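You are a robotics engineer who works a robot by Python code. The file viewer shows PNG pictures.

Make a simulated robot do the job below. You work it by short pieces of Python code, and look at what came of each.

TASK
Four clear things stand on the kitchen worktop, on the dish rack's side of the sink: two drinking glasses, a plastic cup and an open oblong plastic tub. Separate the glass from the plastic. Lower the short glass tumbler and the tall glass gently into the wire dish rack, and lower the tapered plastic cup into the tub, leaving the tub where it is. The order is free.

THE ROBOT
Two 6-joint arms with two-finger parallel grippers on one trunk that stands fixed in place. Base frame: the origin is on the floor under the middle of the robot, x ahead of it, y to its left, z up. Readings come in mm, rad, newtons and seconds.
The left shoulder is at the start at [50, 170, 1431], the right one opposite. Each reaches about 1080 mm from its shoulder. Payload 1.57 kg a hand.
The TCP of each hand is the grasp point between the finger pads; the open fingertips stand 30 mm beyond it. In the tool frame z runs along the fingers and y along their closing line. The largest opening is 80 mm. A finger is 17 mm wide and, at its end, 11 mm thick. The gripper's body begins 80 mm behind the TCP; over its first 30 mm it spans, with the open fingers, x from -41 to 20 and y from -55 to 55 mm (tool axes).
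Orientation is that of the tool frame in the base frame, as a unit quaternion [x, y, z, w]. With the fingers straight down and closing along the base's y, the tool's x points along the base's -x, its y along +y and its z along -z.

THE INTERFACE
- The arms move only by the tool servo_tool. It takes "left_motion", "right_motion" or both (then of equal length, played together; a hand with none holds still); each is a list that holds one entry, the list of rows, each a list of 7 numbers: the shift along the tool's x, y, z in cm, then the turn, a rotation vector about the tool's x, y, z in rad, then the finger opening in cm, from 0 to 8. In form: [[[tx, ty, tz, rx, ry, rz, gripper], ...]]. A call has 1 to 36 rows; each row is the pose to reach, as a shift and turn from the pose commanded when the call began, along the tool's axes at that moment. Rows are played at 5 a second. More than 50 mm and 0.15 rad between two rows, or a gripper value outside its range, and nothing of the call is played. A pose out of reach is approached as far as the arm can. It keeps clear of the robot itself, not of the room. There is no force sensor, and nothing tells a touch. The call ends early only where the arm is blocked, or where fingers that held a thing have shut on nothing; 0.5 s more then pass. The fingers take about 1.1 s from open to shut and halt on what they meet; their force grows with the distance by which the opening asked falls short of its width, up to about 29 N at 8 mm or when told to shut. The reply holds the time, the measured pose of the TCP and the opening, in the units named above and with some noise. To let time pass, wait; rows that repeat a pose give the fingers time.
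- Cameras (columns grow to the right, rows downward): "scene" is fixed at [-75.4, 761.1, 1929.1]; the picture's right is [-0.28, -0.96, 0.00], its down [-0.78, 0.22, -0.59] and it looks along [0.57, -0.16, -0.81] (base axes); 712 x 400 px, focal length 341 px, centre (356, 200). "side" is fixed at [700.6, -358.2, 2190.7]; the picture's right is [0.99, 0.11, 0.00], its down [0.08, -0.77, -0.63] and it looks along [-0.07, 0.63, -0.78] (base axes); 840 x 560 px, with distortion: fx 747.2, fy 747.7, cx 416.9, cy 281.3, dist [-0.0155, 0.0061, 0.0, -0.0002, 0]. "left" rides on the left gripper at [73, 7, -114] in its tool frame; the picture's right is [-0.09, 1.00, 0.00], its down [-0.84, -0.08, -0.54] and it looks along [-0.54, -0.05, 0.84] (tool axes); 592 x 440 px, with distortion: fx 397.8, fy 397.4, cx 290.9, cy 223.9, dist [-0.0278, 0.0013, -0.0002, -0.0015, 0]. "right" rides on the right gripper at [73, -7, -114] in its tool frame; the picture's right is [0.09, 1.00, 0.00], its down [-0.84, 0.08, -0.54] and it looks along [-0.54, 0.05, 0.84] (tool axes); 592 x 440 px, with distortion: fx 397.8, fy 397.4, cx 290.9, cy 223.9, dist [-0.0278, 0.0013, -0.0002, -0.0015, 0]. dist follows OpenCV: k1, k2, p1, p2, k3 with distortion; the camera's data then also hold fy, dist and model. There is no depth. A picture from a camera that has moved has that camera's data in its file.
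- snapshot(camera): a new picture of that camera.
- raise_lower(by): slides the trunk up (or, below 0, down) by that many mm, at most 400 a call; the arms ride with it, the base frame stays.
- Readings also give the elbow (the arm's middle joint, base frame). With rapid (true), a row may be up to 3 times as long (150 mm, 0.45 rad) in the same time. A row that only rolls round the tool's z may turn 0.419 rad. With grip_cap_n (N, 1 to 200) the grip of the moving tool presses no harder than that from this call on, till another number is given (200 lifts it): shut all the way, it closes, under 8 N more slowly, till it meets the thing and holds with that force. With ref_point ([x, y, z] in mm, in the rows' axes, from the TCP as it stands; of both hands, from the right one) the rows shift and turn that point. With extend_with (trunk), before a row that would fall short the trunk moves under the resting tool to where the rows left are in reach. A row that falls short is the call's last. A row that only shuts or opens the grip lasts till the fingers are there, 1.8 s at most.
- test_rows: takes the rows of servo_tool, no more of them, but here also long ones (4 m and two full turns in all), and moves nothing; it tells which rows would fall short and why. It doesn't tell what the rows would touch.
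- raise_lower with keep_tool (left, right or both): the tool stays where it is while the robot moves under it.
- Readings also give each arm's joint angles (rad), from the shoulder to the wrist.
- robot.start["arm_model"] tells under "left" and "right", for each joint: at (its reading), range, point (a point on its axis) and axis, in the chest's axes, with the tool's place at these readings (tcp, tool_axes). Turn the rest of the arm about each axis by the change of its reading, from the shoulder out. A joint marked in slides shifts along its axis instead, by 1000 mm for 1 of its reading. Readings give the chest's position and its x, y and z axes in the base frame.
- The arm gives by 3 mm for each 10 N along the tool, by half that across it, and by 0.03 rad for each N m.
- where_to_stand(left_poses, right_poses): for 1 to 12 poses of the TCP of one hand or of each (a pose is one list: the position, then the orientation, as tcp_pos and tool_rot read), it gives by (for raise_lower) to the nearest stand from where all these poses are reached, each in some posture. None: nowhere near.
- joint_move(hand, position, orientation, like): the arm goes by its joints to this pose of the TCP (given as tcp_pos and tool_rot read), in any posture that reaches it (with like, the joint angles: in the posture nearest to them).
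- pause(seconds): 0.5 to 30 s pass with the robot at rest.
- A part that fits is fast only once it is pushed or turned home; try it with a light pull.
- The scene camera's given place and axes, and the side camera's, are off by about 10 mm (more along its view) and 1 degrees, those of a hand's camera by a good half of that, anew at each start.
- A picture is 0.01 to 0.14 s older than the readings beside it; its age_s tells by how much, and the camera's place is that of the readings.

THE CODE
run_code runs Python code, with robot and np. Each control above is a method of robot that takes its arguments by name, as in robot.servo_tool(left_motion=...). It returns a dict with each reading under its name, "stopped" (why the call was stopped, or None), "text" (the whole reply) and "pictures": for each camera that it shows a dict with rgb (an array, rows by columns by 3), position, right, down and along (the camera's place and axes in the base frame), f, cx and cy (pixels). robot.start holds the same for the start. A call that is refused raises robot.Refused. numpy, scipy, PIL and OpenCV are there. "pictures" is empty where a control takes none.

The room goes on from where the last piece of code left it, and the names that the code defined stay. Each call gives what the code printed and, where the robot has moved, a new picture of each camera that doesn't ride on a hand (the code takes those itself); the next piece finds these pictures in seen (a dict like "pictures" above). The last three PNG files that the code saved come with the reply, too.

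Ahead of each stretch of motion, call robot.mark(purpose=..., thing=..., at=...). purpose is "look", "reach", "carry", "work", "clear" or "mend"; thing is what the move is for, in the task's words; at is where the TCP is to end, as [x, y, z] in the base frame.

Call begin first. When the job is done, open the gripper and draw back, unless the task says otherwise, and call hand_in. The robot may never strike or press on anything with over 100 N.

Request:
begin()

```text
The code runs in /workdir/runs/start0.
clock: 0.0
left_tcp_pos: [206.1, 637.7, 1209.7]
left_tool_rot: [-0.001, 1.0, -0.001, 0.0]
left_finger_gap: 80.0
left_joint angles: [1.25, 0.0, 0.045, 0.045, 0.0, -1.571, -1.25]
left_elbow: [174.1, 543.3, 1429.4]
right_tcp_pos: [697.1, 15.1, 1209.5]
right_tool_rot: [0.0, 1.0, -0.001, 0.0]
right_finger_gap: 80.1
right_joint angles: [-0.278, 0.0, 0.126, 0.147, 0.0, -1.571, 0.278]
right_elbow: [598.8, -13.7, 1433.2]
trunk travel left (down, up): [-936.0, 34.0]
chest position: [0.1, 1.2, 1430.4]
chest axes: [[1.0, 0.0, -0.0001], [0.0, 1.0, -0.0009], [0.0001, 0.0009, 1.0]]
at 0 s; pictures: scene, side
```

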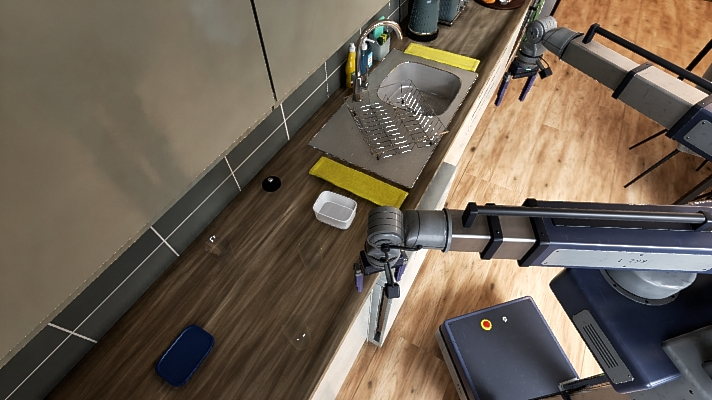

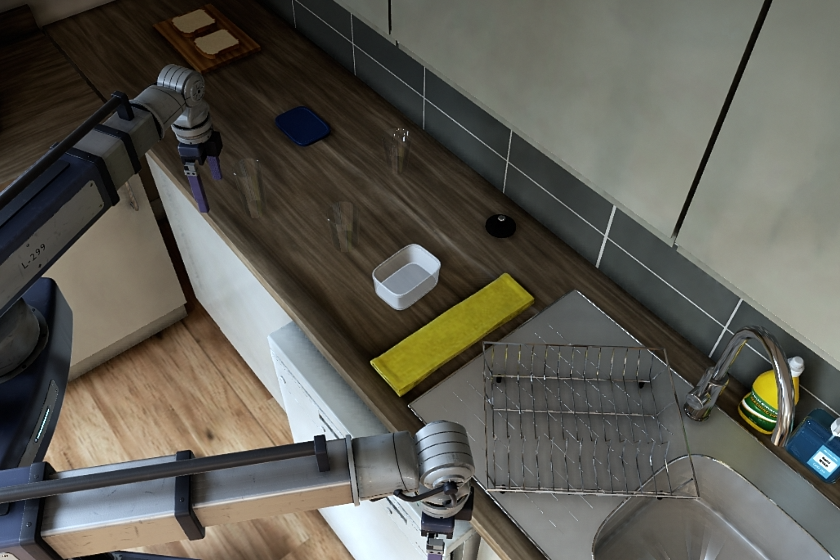

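```python
import numpy as np, cv2
from PIL import Image
print(robot.start.keys())
print(robot.start['arm_model'])
P={}
for c in ['scene','side','left','right']:
    r=robot.snapshot(camera=c)
    P[c]=r['pictures'][c]
    print(c,{k:v for k,v in P[c].items() if k!='rgb'})
def sv(n,im,s=1,box=None,g=1):
    if box: im=im[box[1]:box[3],box[0]:box[2]]
    im=(255*(np.clip(im/255.,0,1))**g).astype(np.uint8)
    Image.fromarray(cv2.resize(im,None,fx=s,fy=s,interpolation=cv2.INTER_CUBIC)).save(n)
sv('a.png',P['side']['rgb'],4,(200,100,480,330),0.7)
sv('b.png',P['scene']['rgb'],4,(150,170,400,400),0.7)
sv('c.png',np.hstack([P['left']['rgb'],P['right']['rgb']]),1.5)
```

```text
dict_keys(['stopped', 'text', 'clock', 'left_tcp_pos', 'left_tool_rot', 'left_finger_gap', 'left_joint angles', 'left_elbow', 'right_tcp_pos', 'right_tool_rot', 'right_finger_gap', 'right_joint angles', 'right_elbow', 'trunk travel left (down, up)', 'chest position', 'chest axes', 'pictures', 'arm_model'])
{'left': {'at': [1.25, 0.0, 0.04573, 0.04573, 0.0, -1.5708, -1.24983], 'range': [[-1.8675, 1.8675], [0.0, 0.0], [0.0, 0.24435], [0.0, 0.24435], [-2.86234, 2.86234], [-2.00713, 2.00713], [-3.00197, 3.00197]], 'point': [[49.9, 168.8, -109.2], [49.9, 168.7, 0.8], [152.6, 477.9, 1.1], [173.3, 540.1, 1.2], [173.3, 540.1, 1.2], [204.9, 635.0, 1.3], [204.9, 635.1, -63.7]], 'axis': [[-0.0001, -0.0009, 1.0], [0.0, 0.0, 0.0], [0.3154, 0.949, 0.0009], [0.3154, 0.949, 0.0009], [-0.3154, -0.949, -0.0009], [0.949, -0.3154, -0.0003], [0.0, -0.0009, 1.0]], 'slides': [False, False, True, True, False, False, False], 'tcp': [204.9, 635.2, -218.7], 'tool_axes': [[-1.0, 0.0, 0.0], [0.0, 1.0, 0.0009], [0.0, 0.0009, -1.0]]}, 'right': {'at': [-0.27681, 0.0, 0.12531, 0.14678, 0.0, -1.5708, 0.27681], 'range': [[-1.8675, 1.8675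], [0.0, 0.0], [0.0, 0.24435], [0.0, 0.24435], [-2.86234, 2.86234], [-2.00713, 2.00713], [-3.00197, 3.00197]], 'point': [[49.9, -171.2, -109.5], [49.9, -171.3, 0.5], [439.9, -60.5, 0.7], [600.3, -14.9, 0.7], [600.3, -14.9, 0.7], [696.5, 12.4, 0.7], [696.5, 12.5, -64.3]], 'axis': [[0.0001, 0.0009, -1.0], [0.0, 0.0, 0.0], [0.9619, 0.2733, 0.0003], [0.9619, 0.2733, 0.0003], [0.9619, 0.2733, 0.0003], [0.2733, -0.9619, -0.0008], [0.0001, 0.0008, -1.0]], 'slides': [False, False, True, True, False, False, False], 'tcp': [696.5, 12.6, -219.3], 'tool_axes': [[-1.0, 0.0, -0.0001], [0.0, 1.0, 0.0008], [0.0001, 0.0008, -1.0]]}}
scene {'position': array([ -75.4,  761.1, 1929.1]), 'right': array([-0.2752, -0.9614,  0.    ]), 'down': array([-0.7753,  0.222 , -0.5913]), 'along': array([ 0.5684, -0.1627, -0.8065]), 'f': 341.3, 'cx': 356.0, 'cy': 200.0, 'age_s': 0.109}
side {'position': array([ 700.6, -358.2, 2190.7]), 'right': array([0.9943, 0.1063, 0.    ]), 'down': array([ 0.0824, -0.7708, -0.6318]), 'along': array([-0.0671,  0.6282, -0.7752]), 'f': 747.2, 'cx': 416.9, 'cy': 281.3, 'fy': 747.7, 'dist': array([-0.0155,  0.0061,  0.    , -0.0002,  0.    ]), 'model': 'radial', 'age_s': 0.113}
left {'position': array([ 133.3,  644.3, 1323.3]), 'right': array([ 9.090e-02,  9.959e-01, -7.000e-04]), 'down': array([ 0.8375, -0.0761,  0.5412]), 'along': array([ 0.5388, -0.0498, -0.8409]), 'f': 397.8, 'cx': 290.9, 'cy': 223.9, 'fy': 397.4, 'dist': array([-0.0278,  0.0013, -0.0002, -0.0015,  0.    ]), 'model': 'radial', 'age_s': 0.113}
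right {'position': array([ 623.8,    8.4, 1324.4]), 'right': array([-0.0929,  0.9957, -0.0023]), 'down': array([0.8371, 0.0793, 0.5413]), 'along': array([ 0.5391,  0.0483, -0.8409]), 'f': 397.8, 'cx': 290.9, 'cy': 223.9, 'fy': 397.4, 'dist': array([-0.0278,  0.0013, -0.0002, -0.0015,  0.    ]), 'model': 'radial', 'age_s': 0.103}
at 0 s; pictures: a.png, b.png, c.png
```

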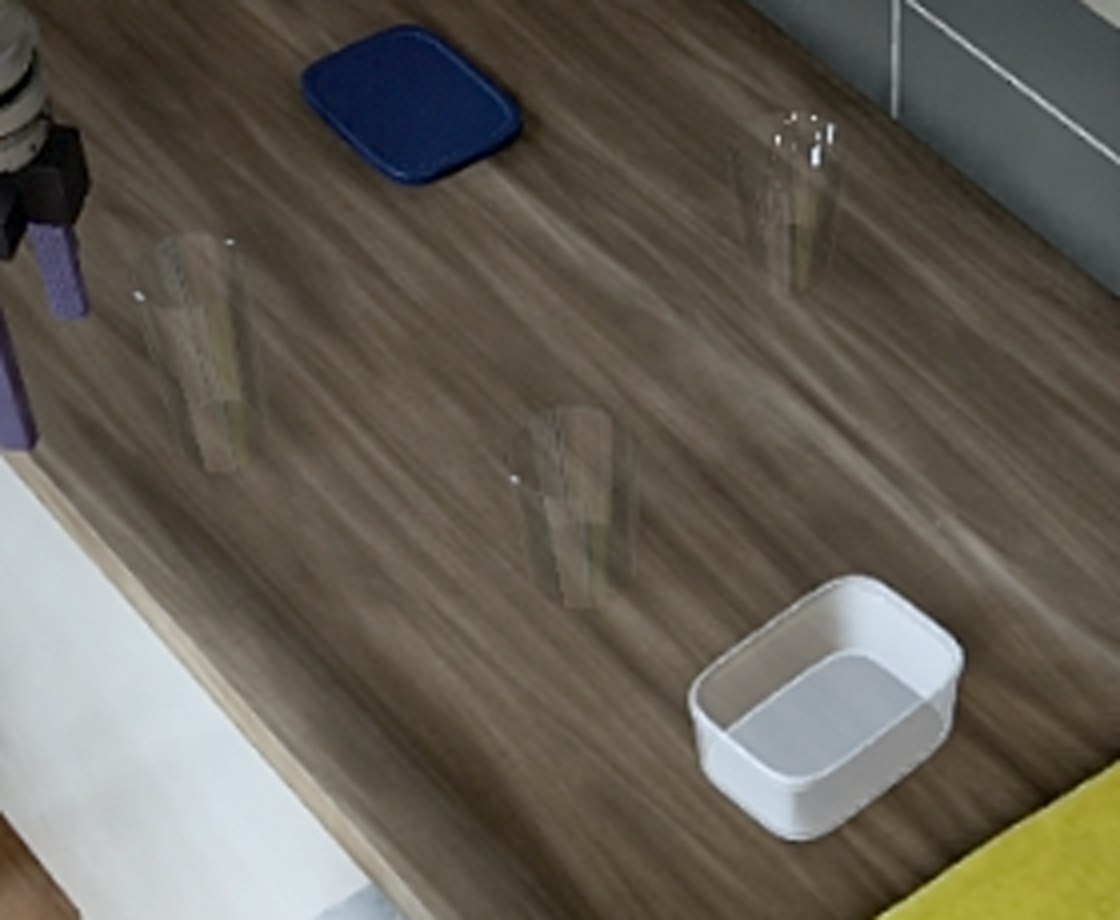

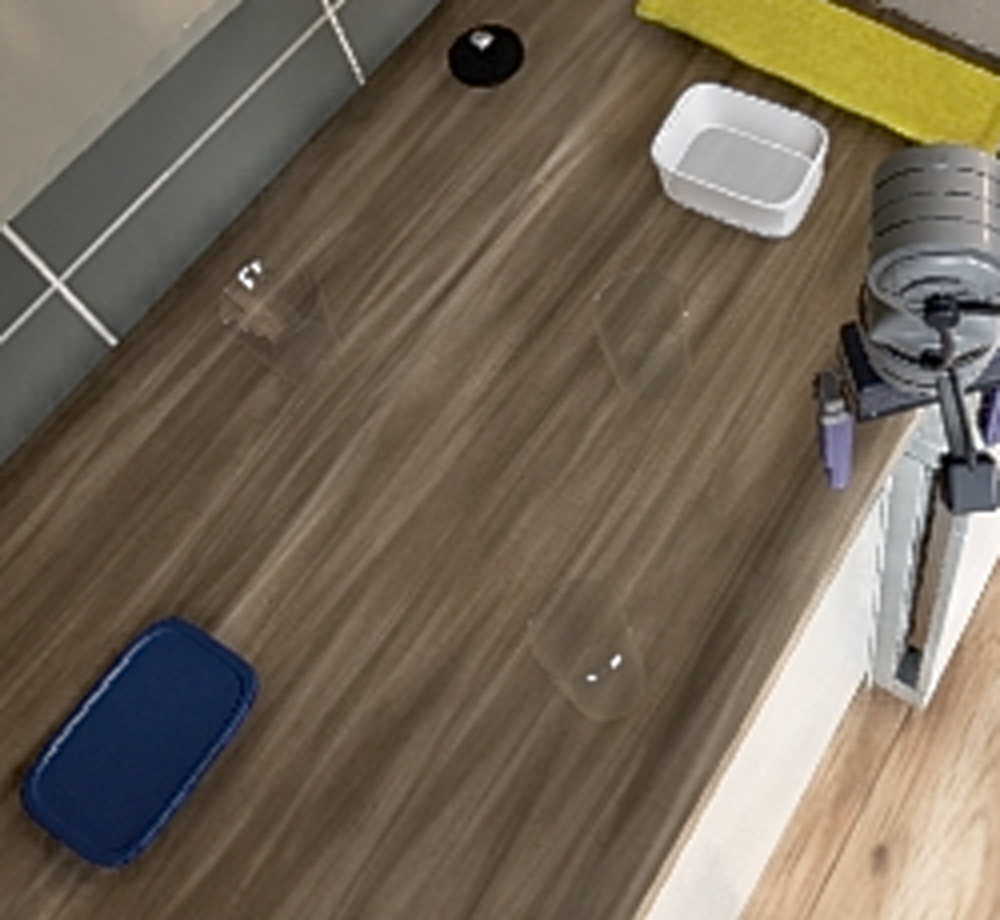

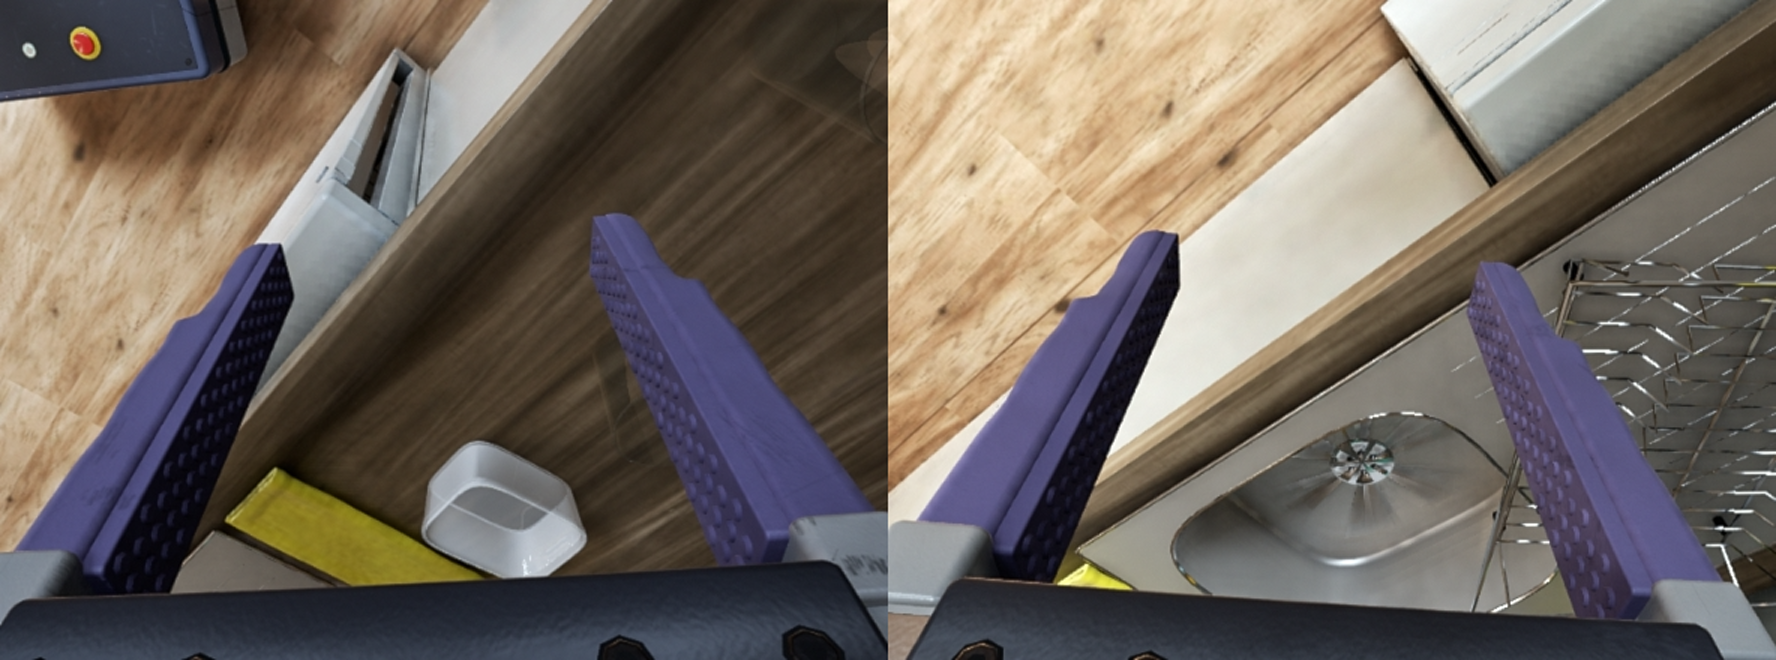

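```python
def avg(c,n=12):
    ims=[]
    for i in range(n):
        p=robot.snapshot(camera=c)['pictures'][c]; ims.append(p['rgb'].astype(float))
    p=dict(p); p['rgb']=np.mean(ims,0); p['sd']=np.std(ims,0).mean(); return p
A={c:avg(c) for c in ['scene','side','left','right']}
print([A[c]['sd'] for c in A])
def ray(p,u,v):
    K=np.array([[p['f'],0,p['cx']],[0,p.get('fy',p['f']),p['cy']],[0,0,1]])
    x=cv2.undistortPoints(np.array([[[u,v]]],float),K,np.array(p.get('dist',np.zeros(5)),float))[0,0]
    d=x[0]*np.array(p['right'])+x[1]*np.array(p['down'])+np.array(p['along'])
    return np.array(p['position'],float),d/np.linalg.norm(d)
def proj(p,X):
    X=np.atleast_2d(X).astype(float)
    K=np.array([[p['f'],0,p['cx']],[0,p.get('fy',p['f']),p['cy']],[0,0,1]])
    Xc=(X-p['position'])@np.array([p['right'],p['down'],p['along']]).T
    return cv2.projectPoints(Xc,np.zeros(3),np.zeros(3),K,np.array(p.get('dist',np.zeros(5)),float))[0][:,0]
def onz(p,u,v,z):
    o,d=ray(p,u,v); return o+d*(z-o[2])/d[2]
def tri(*obs):
    M=np.zeros((3,3));b=np.zeros(3);rs=[ray(*o) for o in obs]
    for o,d in rs:
        Q=np.eye(3)-np.outer(d,d);M+=Q;b+=Q@o
    X=np.linalg.solve(M,b)
    return X.round(1),[round(float(np.linalg.norm(np.cross(X-o,d))),1) for o,d in rs]
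def crop(im,box,s,lo=None,hi=None,grid=10):
    c=im[box[1]:box[3],box[0]:box[2]].astype(float)
    if lo is None: lo,hi=np.percentile(c,0.5),np.percentile(c,99)
    c=np.clip((c-lo)/(hi-lo),0,1)*255
    c=np.clip(cv2.resize(c,None,fx=s,fy=s,interpolation=cv2.INTER_CUBIC),0,255).astype(np.uint8).copy()
    if grid:
        for u in range(-(-box[0]//grid)*grid,box[2],grid):
            x=int((u-box[0]+.5)*s); cv2.line(c,(x,0),(x,8),(255,255,0),1); cv2.putText(c,str(u),(x-10,20),0,0.35,(255,255,0),1)
        for v in range(-(-box[1]//grid)*grid,box[3],grid):
            y=int((v-box[1]+.5)*s); cv2.line(c,(0,y),(8,y),(255,255,0),1); cv2.putText(c,str(v),(10,y+4),0,0.35,(255,255,0),1)
    return c
def save(n,im): Image.fromarray(im).save(n)
S=A['side']['rgb'];C=A['scene']['rgb']
save('a.png',np.hstack([crop(S,(220,145,285,230),8),crop(S,(310,185,375,270),8),crop(S,(365,110,430,195),8)]))
save('b.png',np.hstack([crop(C,(270,300,325,365),10),crop(C,(285,220,340,285),10),crop(C,(195,220,250,285),10)]))
save('c.png',crop(S,(460,320,720,520),6,0,220,20))
```

```text
[np.float64(0.7293407876358141), np.float64(0.7143546852560021), np.float64(3.475281643917204), np.float64(4.0122318090190925)]
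at 0 s; pictures: a.png, b.png, c.png
```

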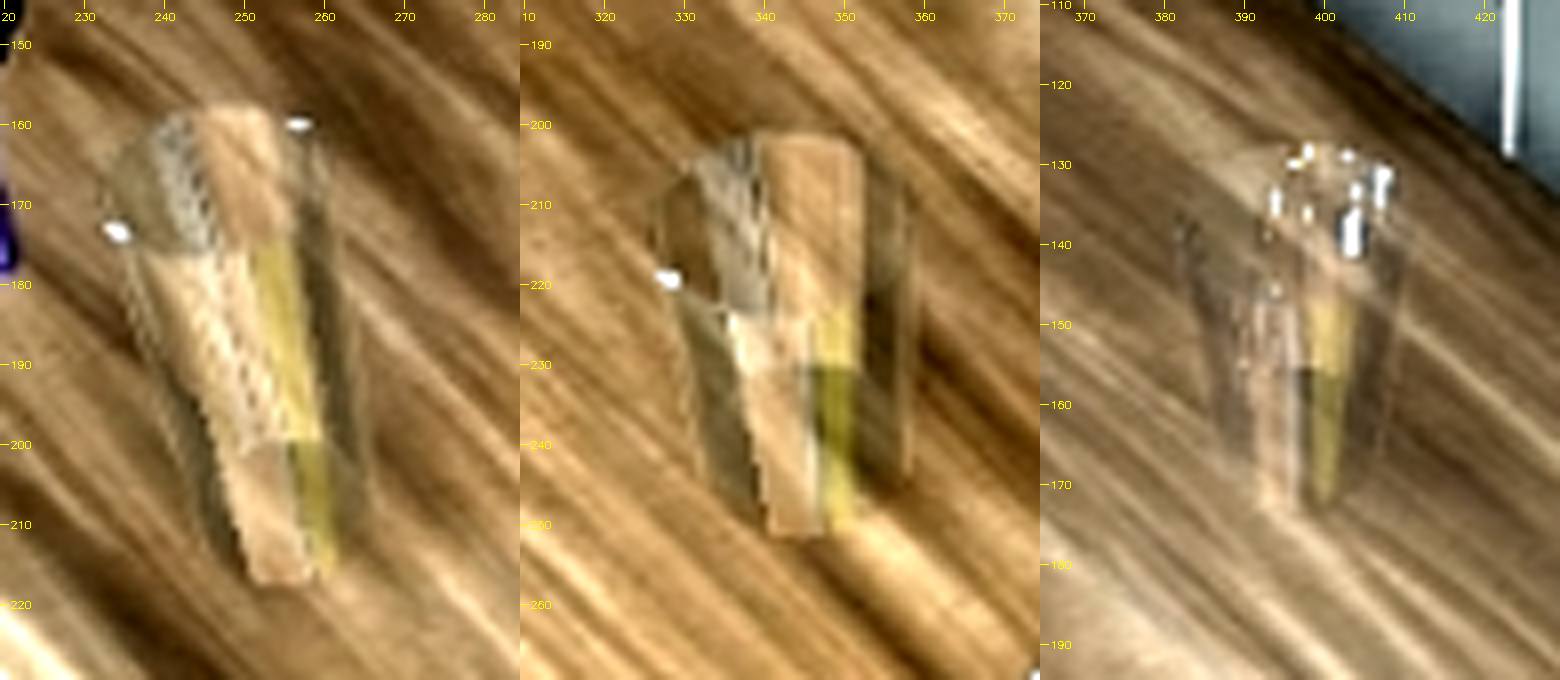

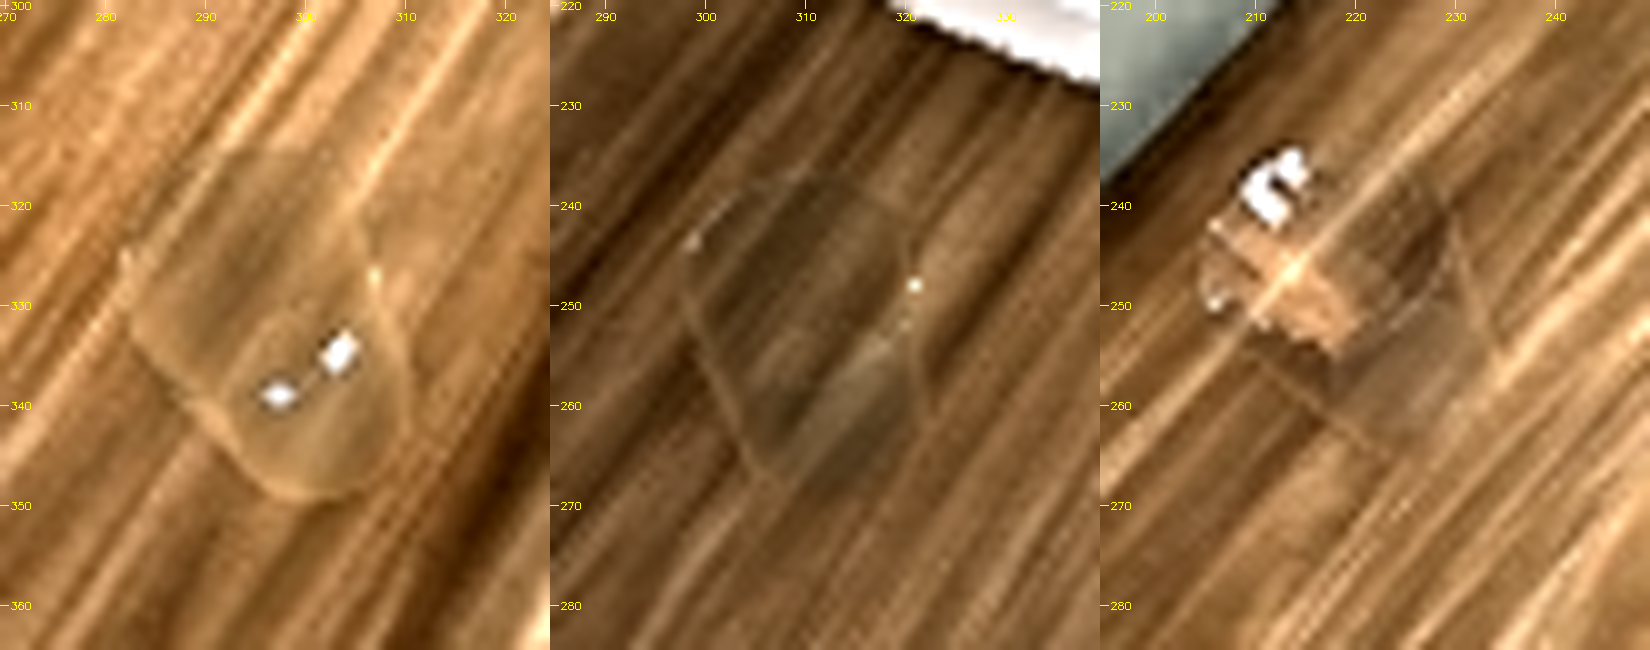

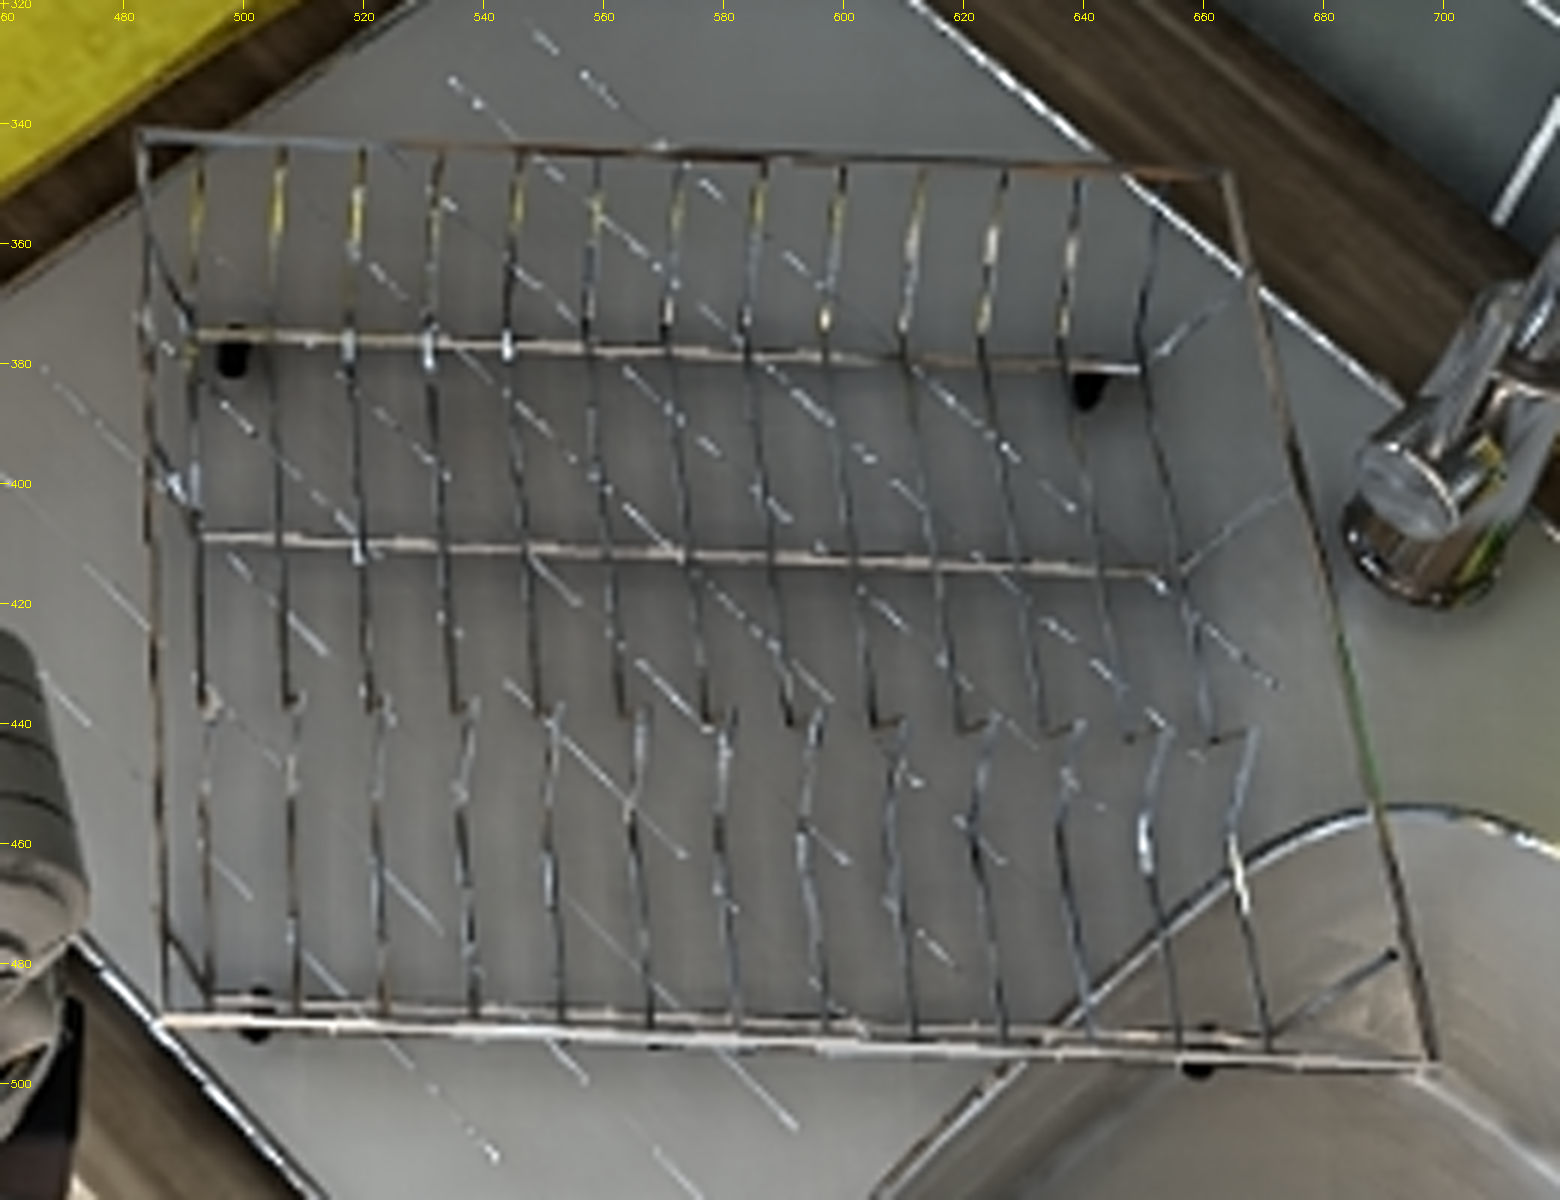

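```python
save('a.png',crop(C,(295,30,495,240),7,0,230,10))
save('b.png',crop(S,(355,200,605,440),6,0,220,10))
save('c.png',crop(A['left']['rgb'],(0,0,592,440),2.7,0,130,20))
```

```text
at 0 s; pictures: a.png, b.png, c.png
```

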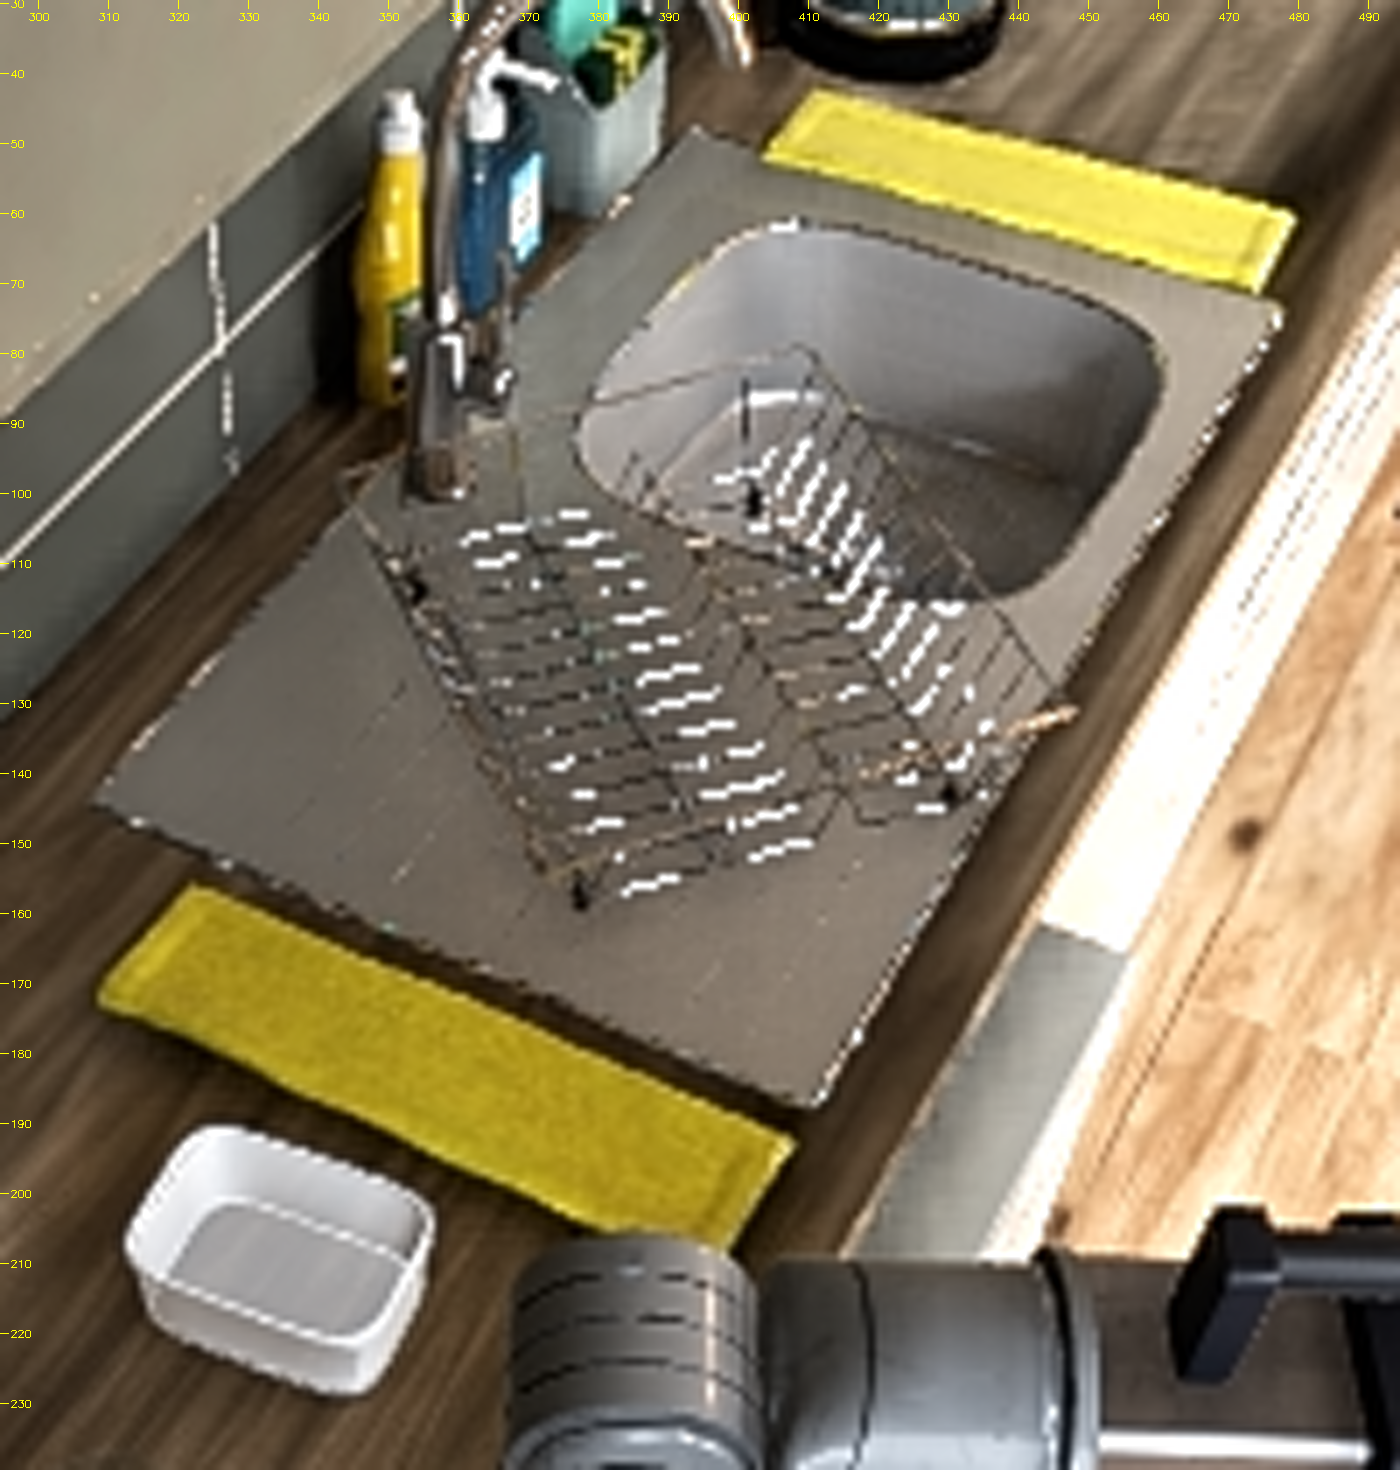

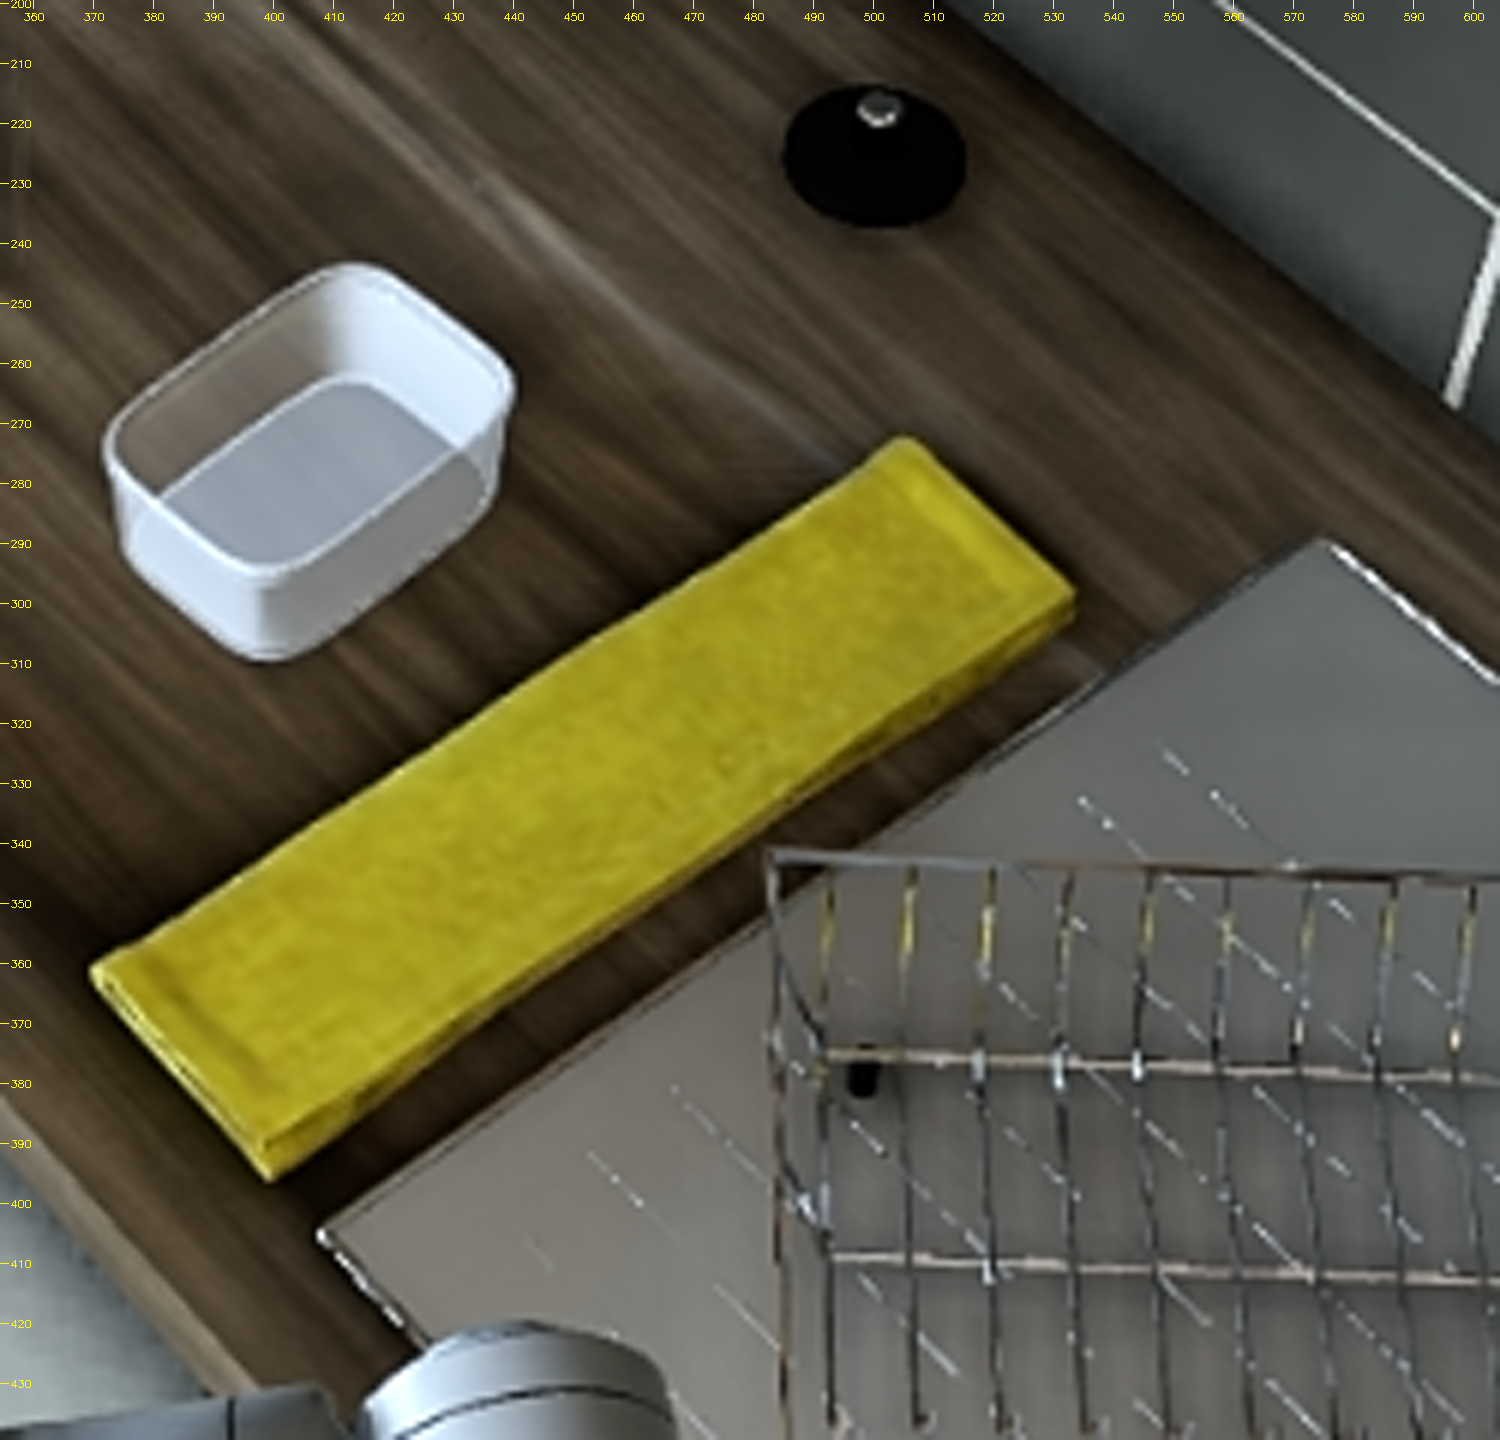

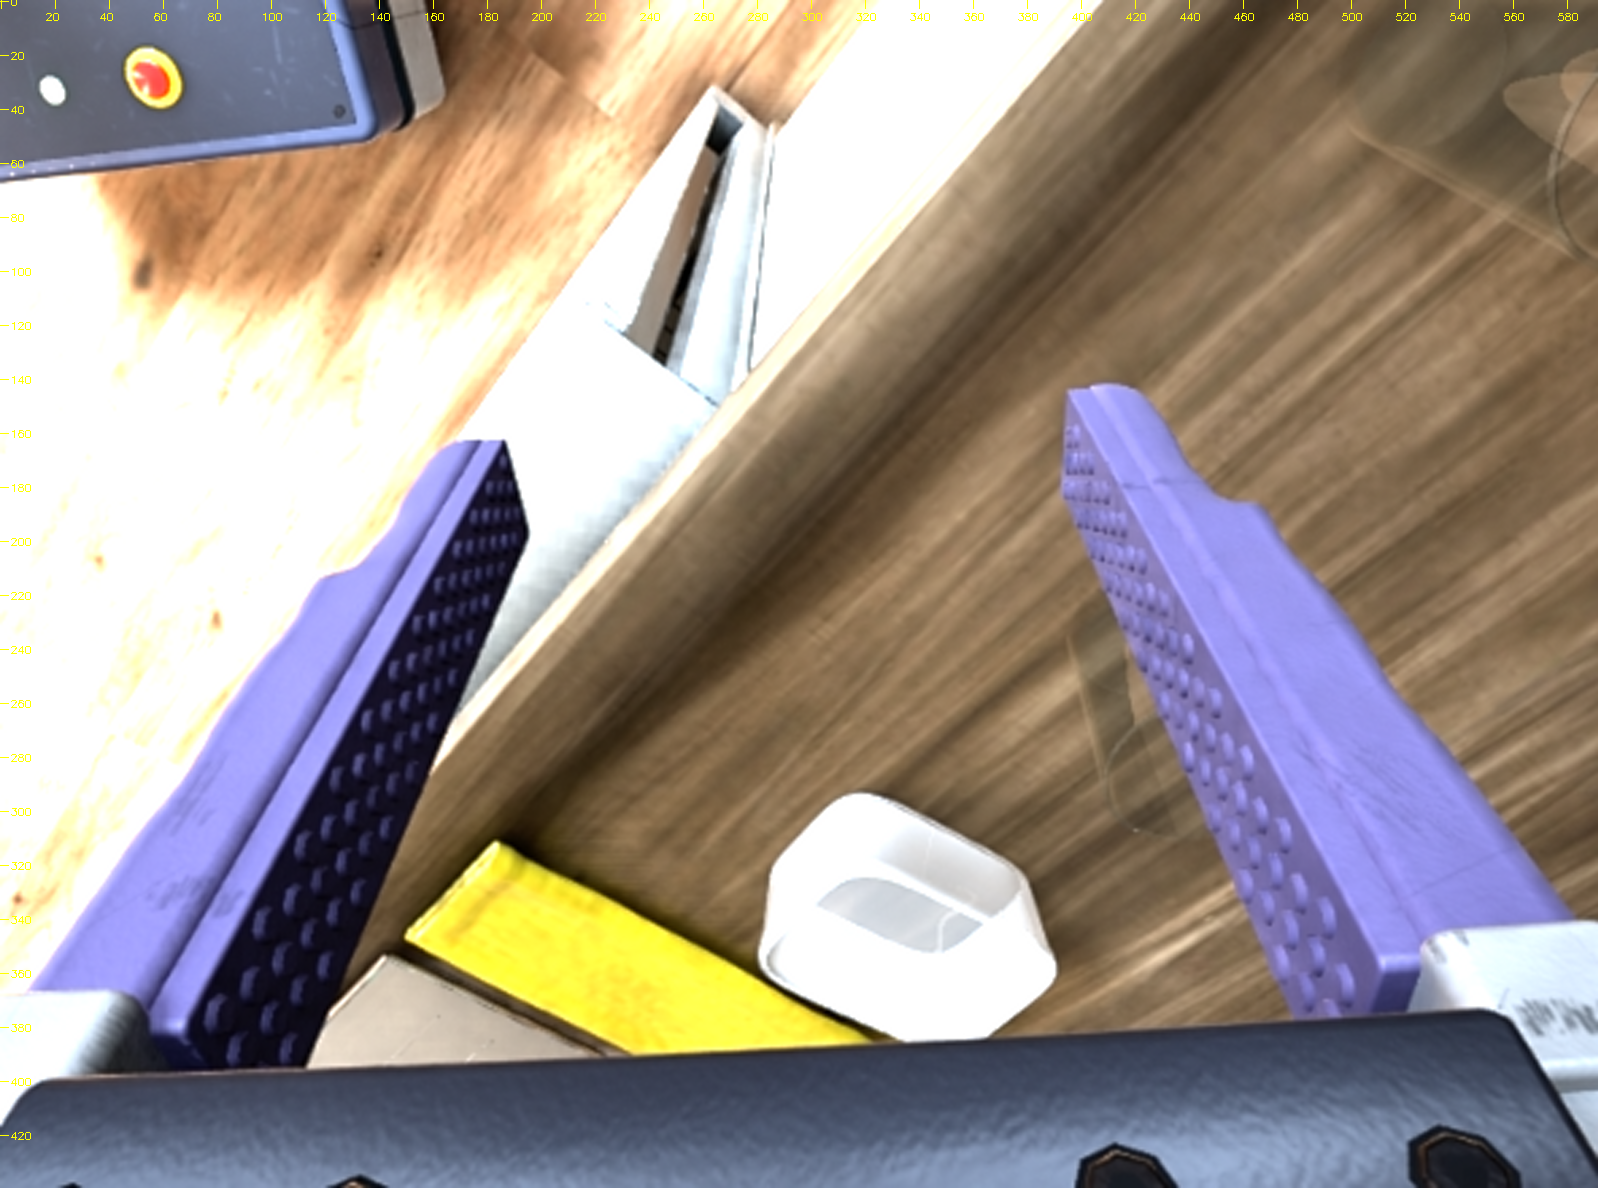

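```python
save('a.png',crop(A['right']['rgb'],(0,0,592,440),2.7,0,230,20))
save('b.png',np.hstack([crop(S,(160,130,240,220),9,0,200,10),crop(C,(340,230,420,320),9,0,200,10)]))
save('c.png',np.hstack([crop(S,(400,470,480,560),9,0,200,10),crop(C,(480,30,560,120),9,0,200,10)]))
```

```text
at 0 s; pictures: a.png, b.png, c.png
```

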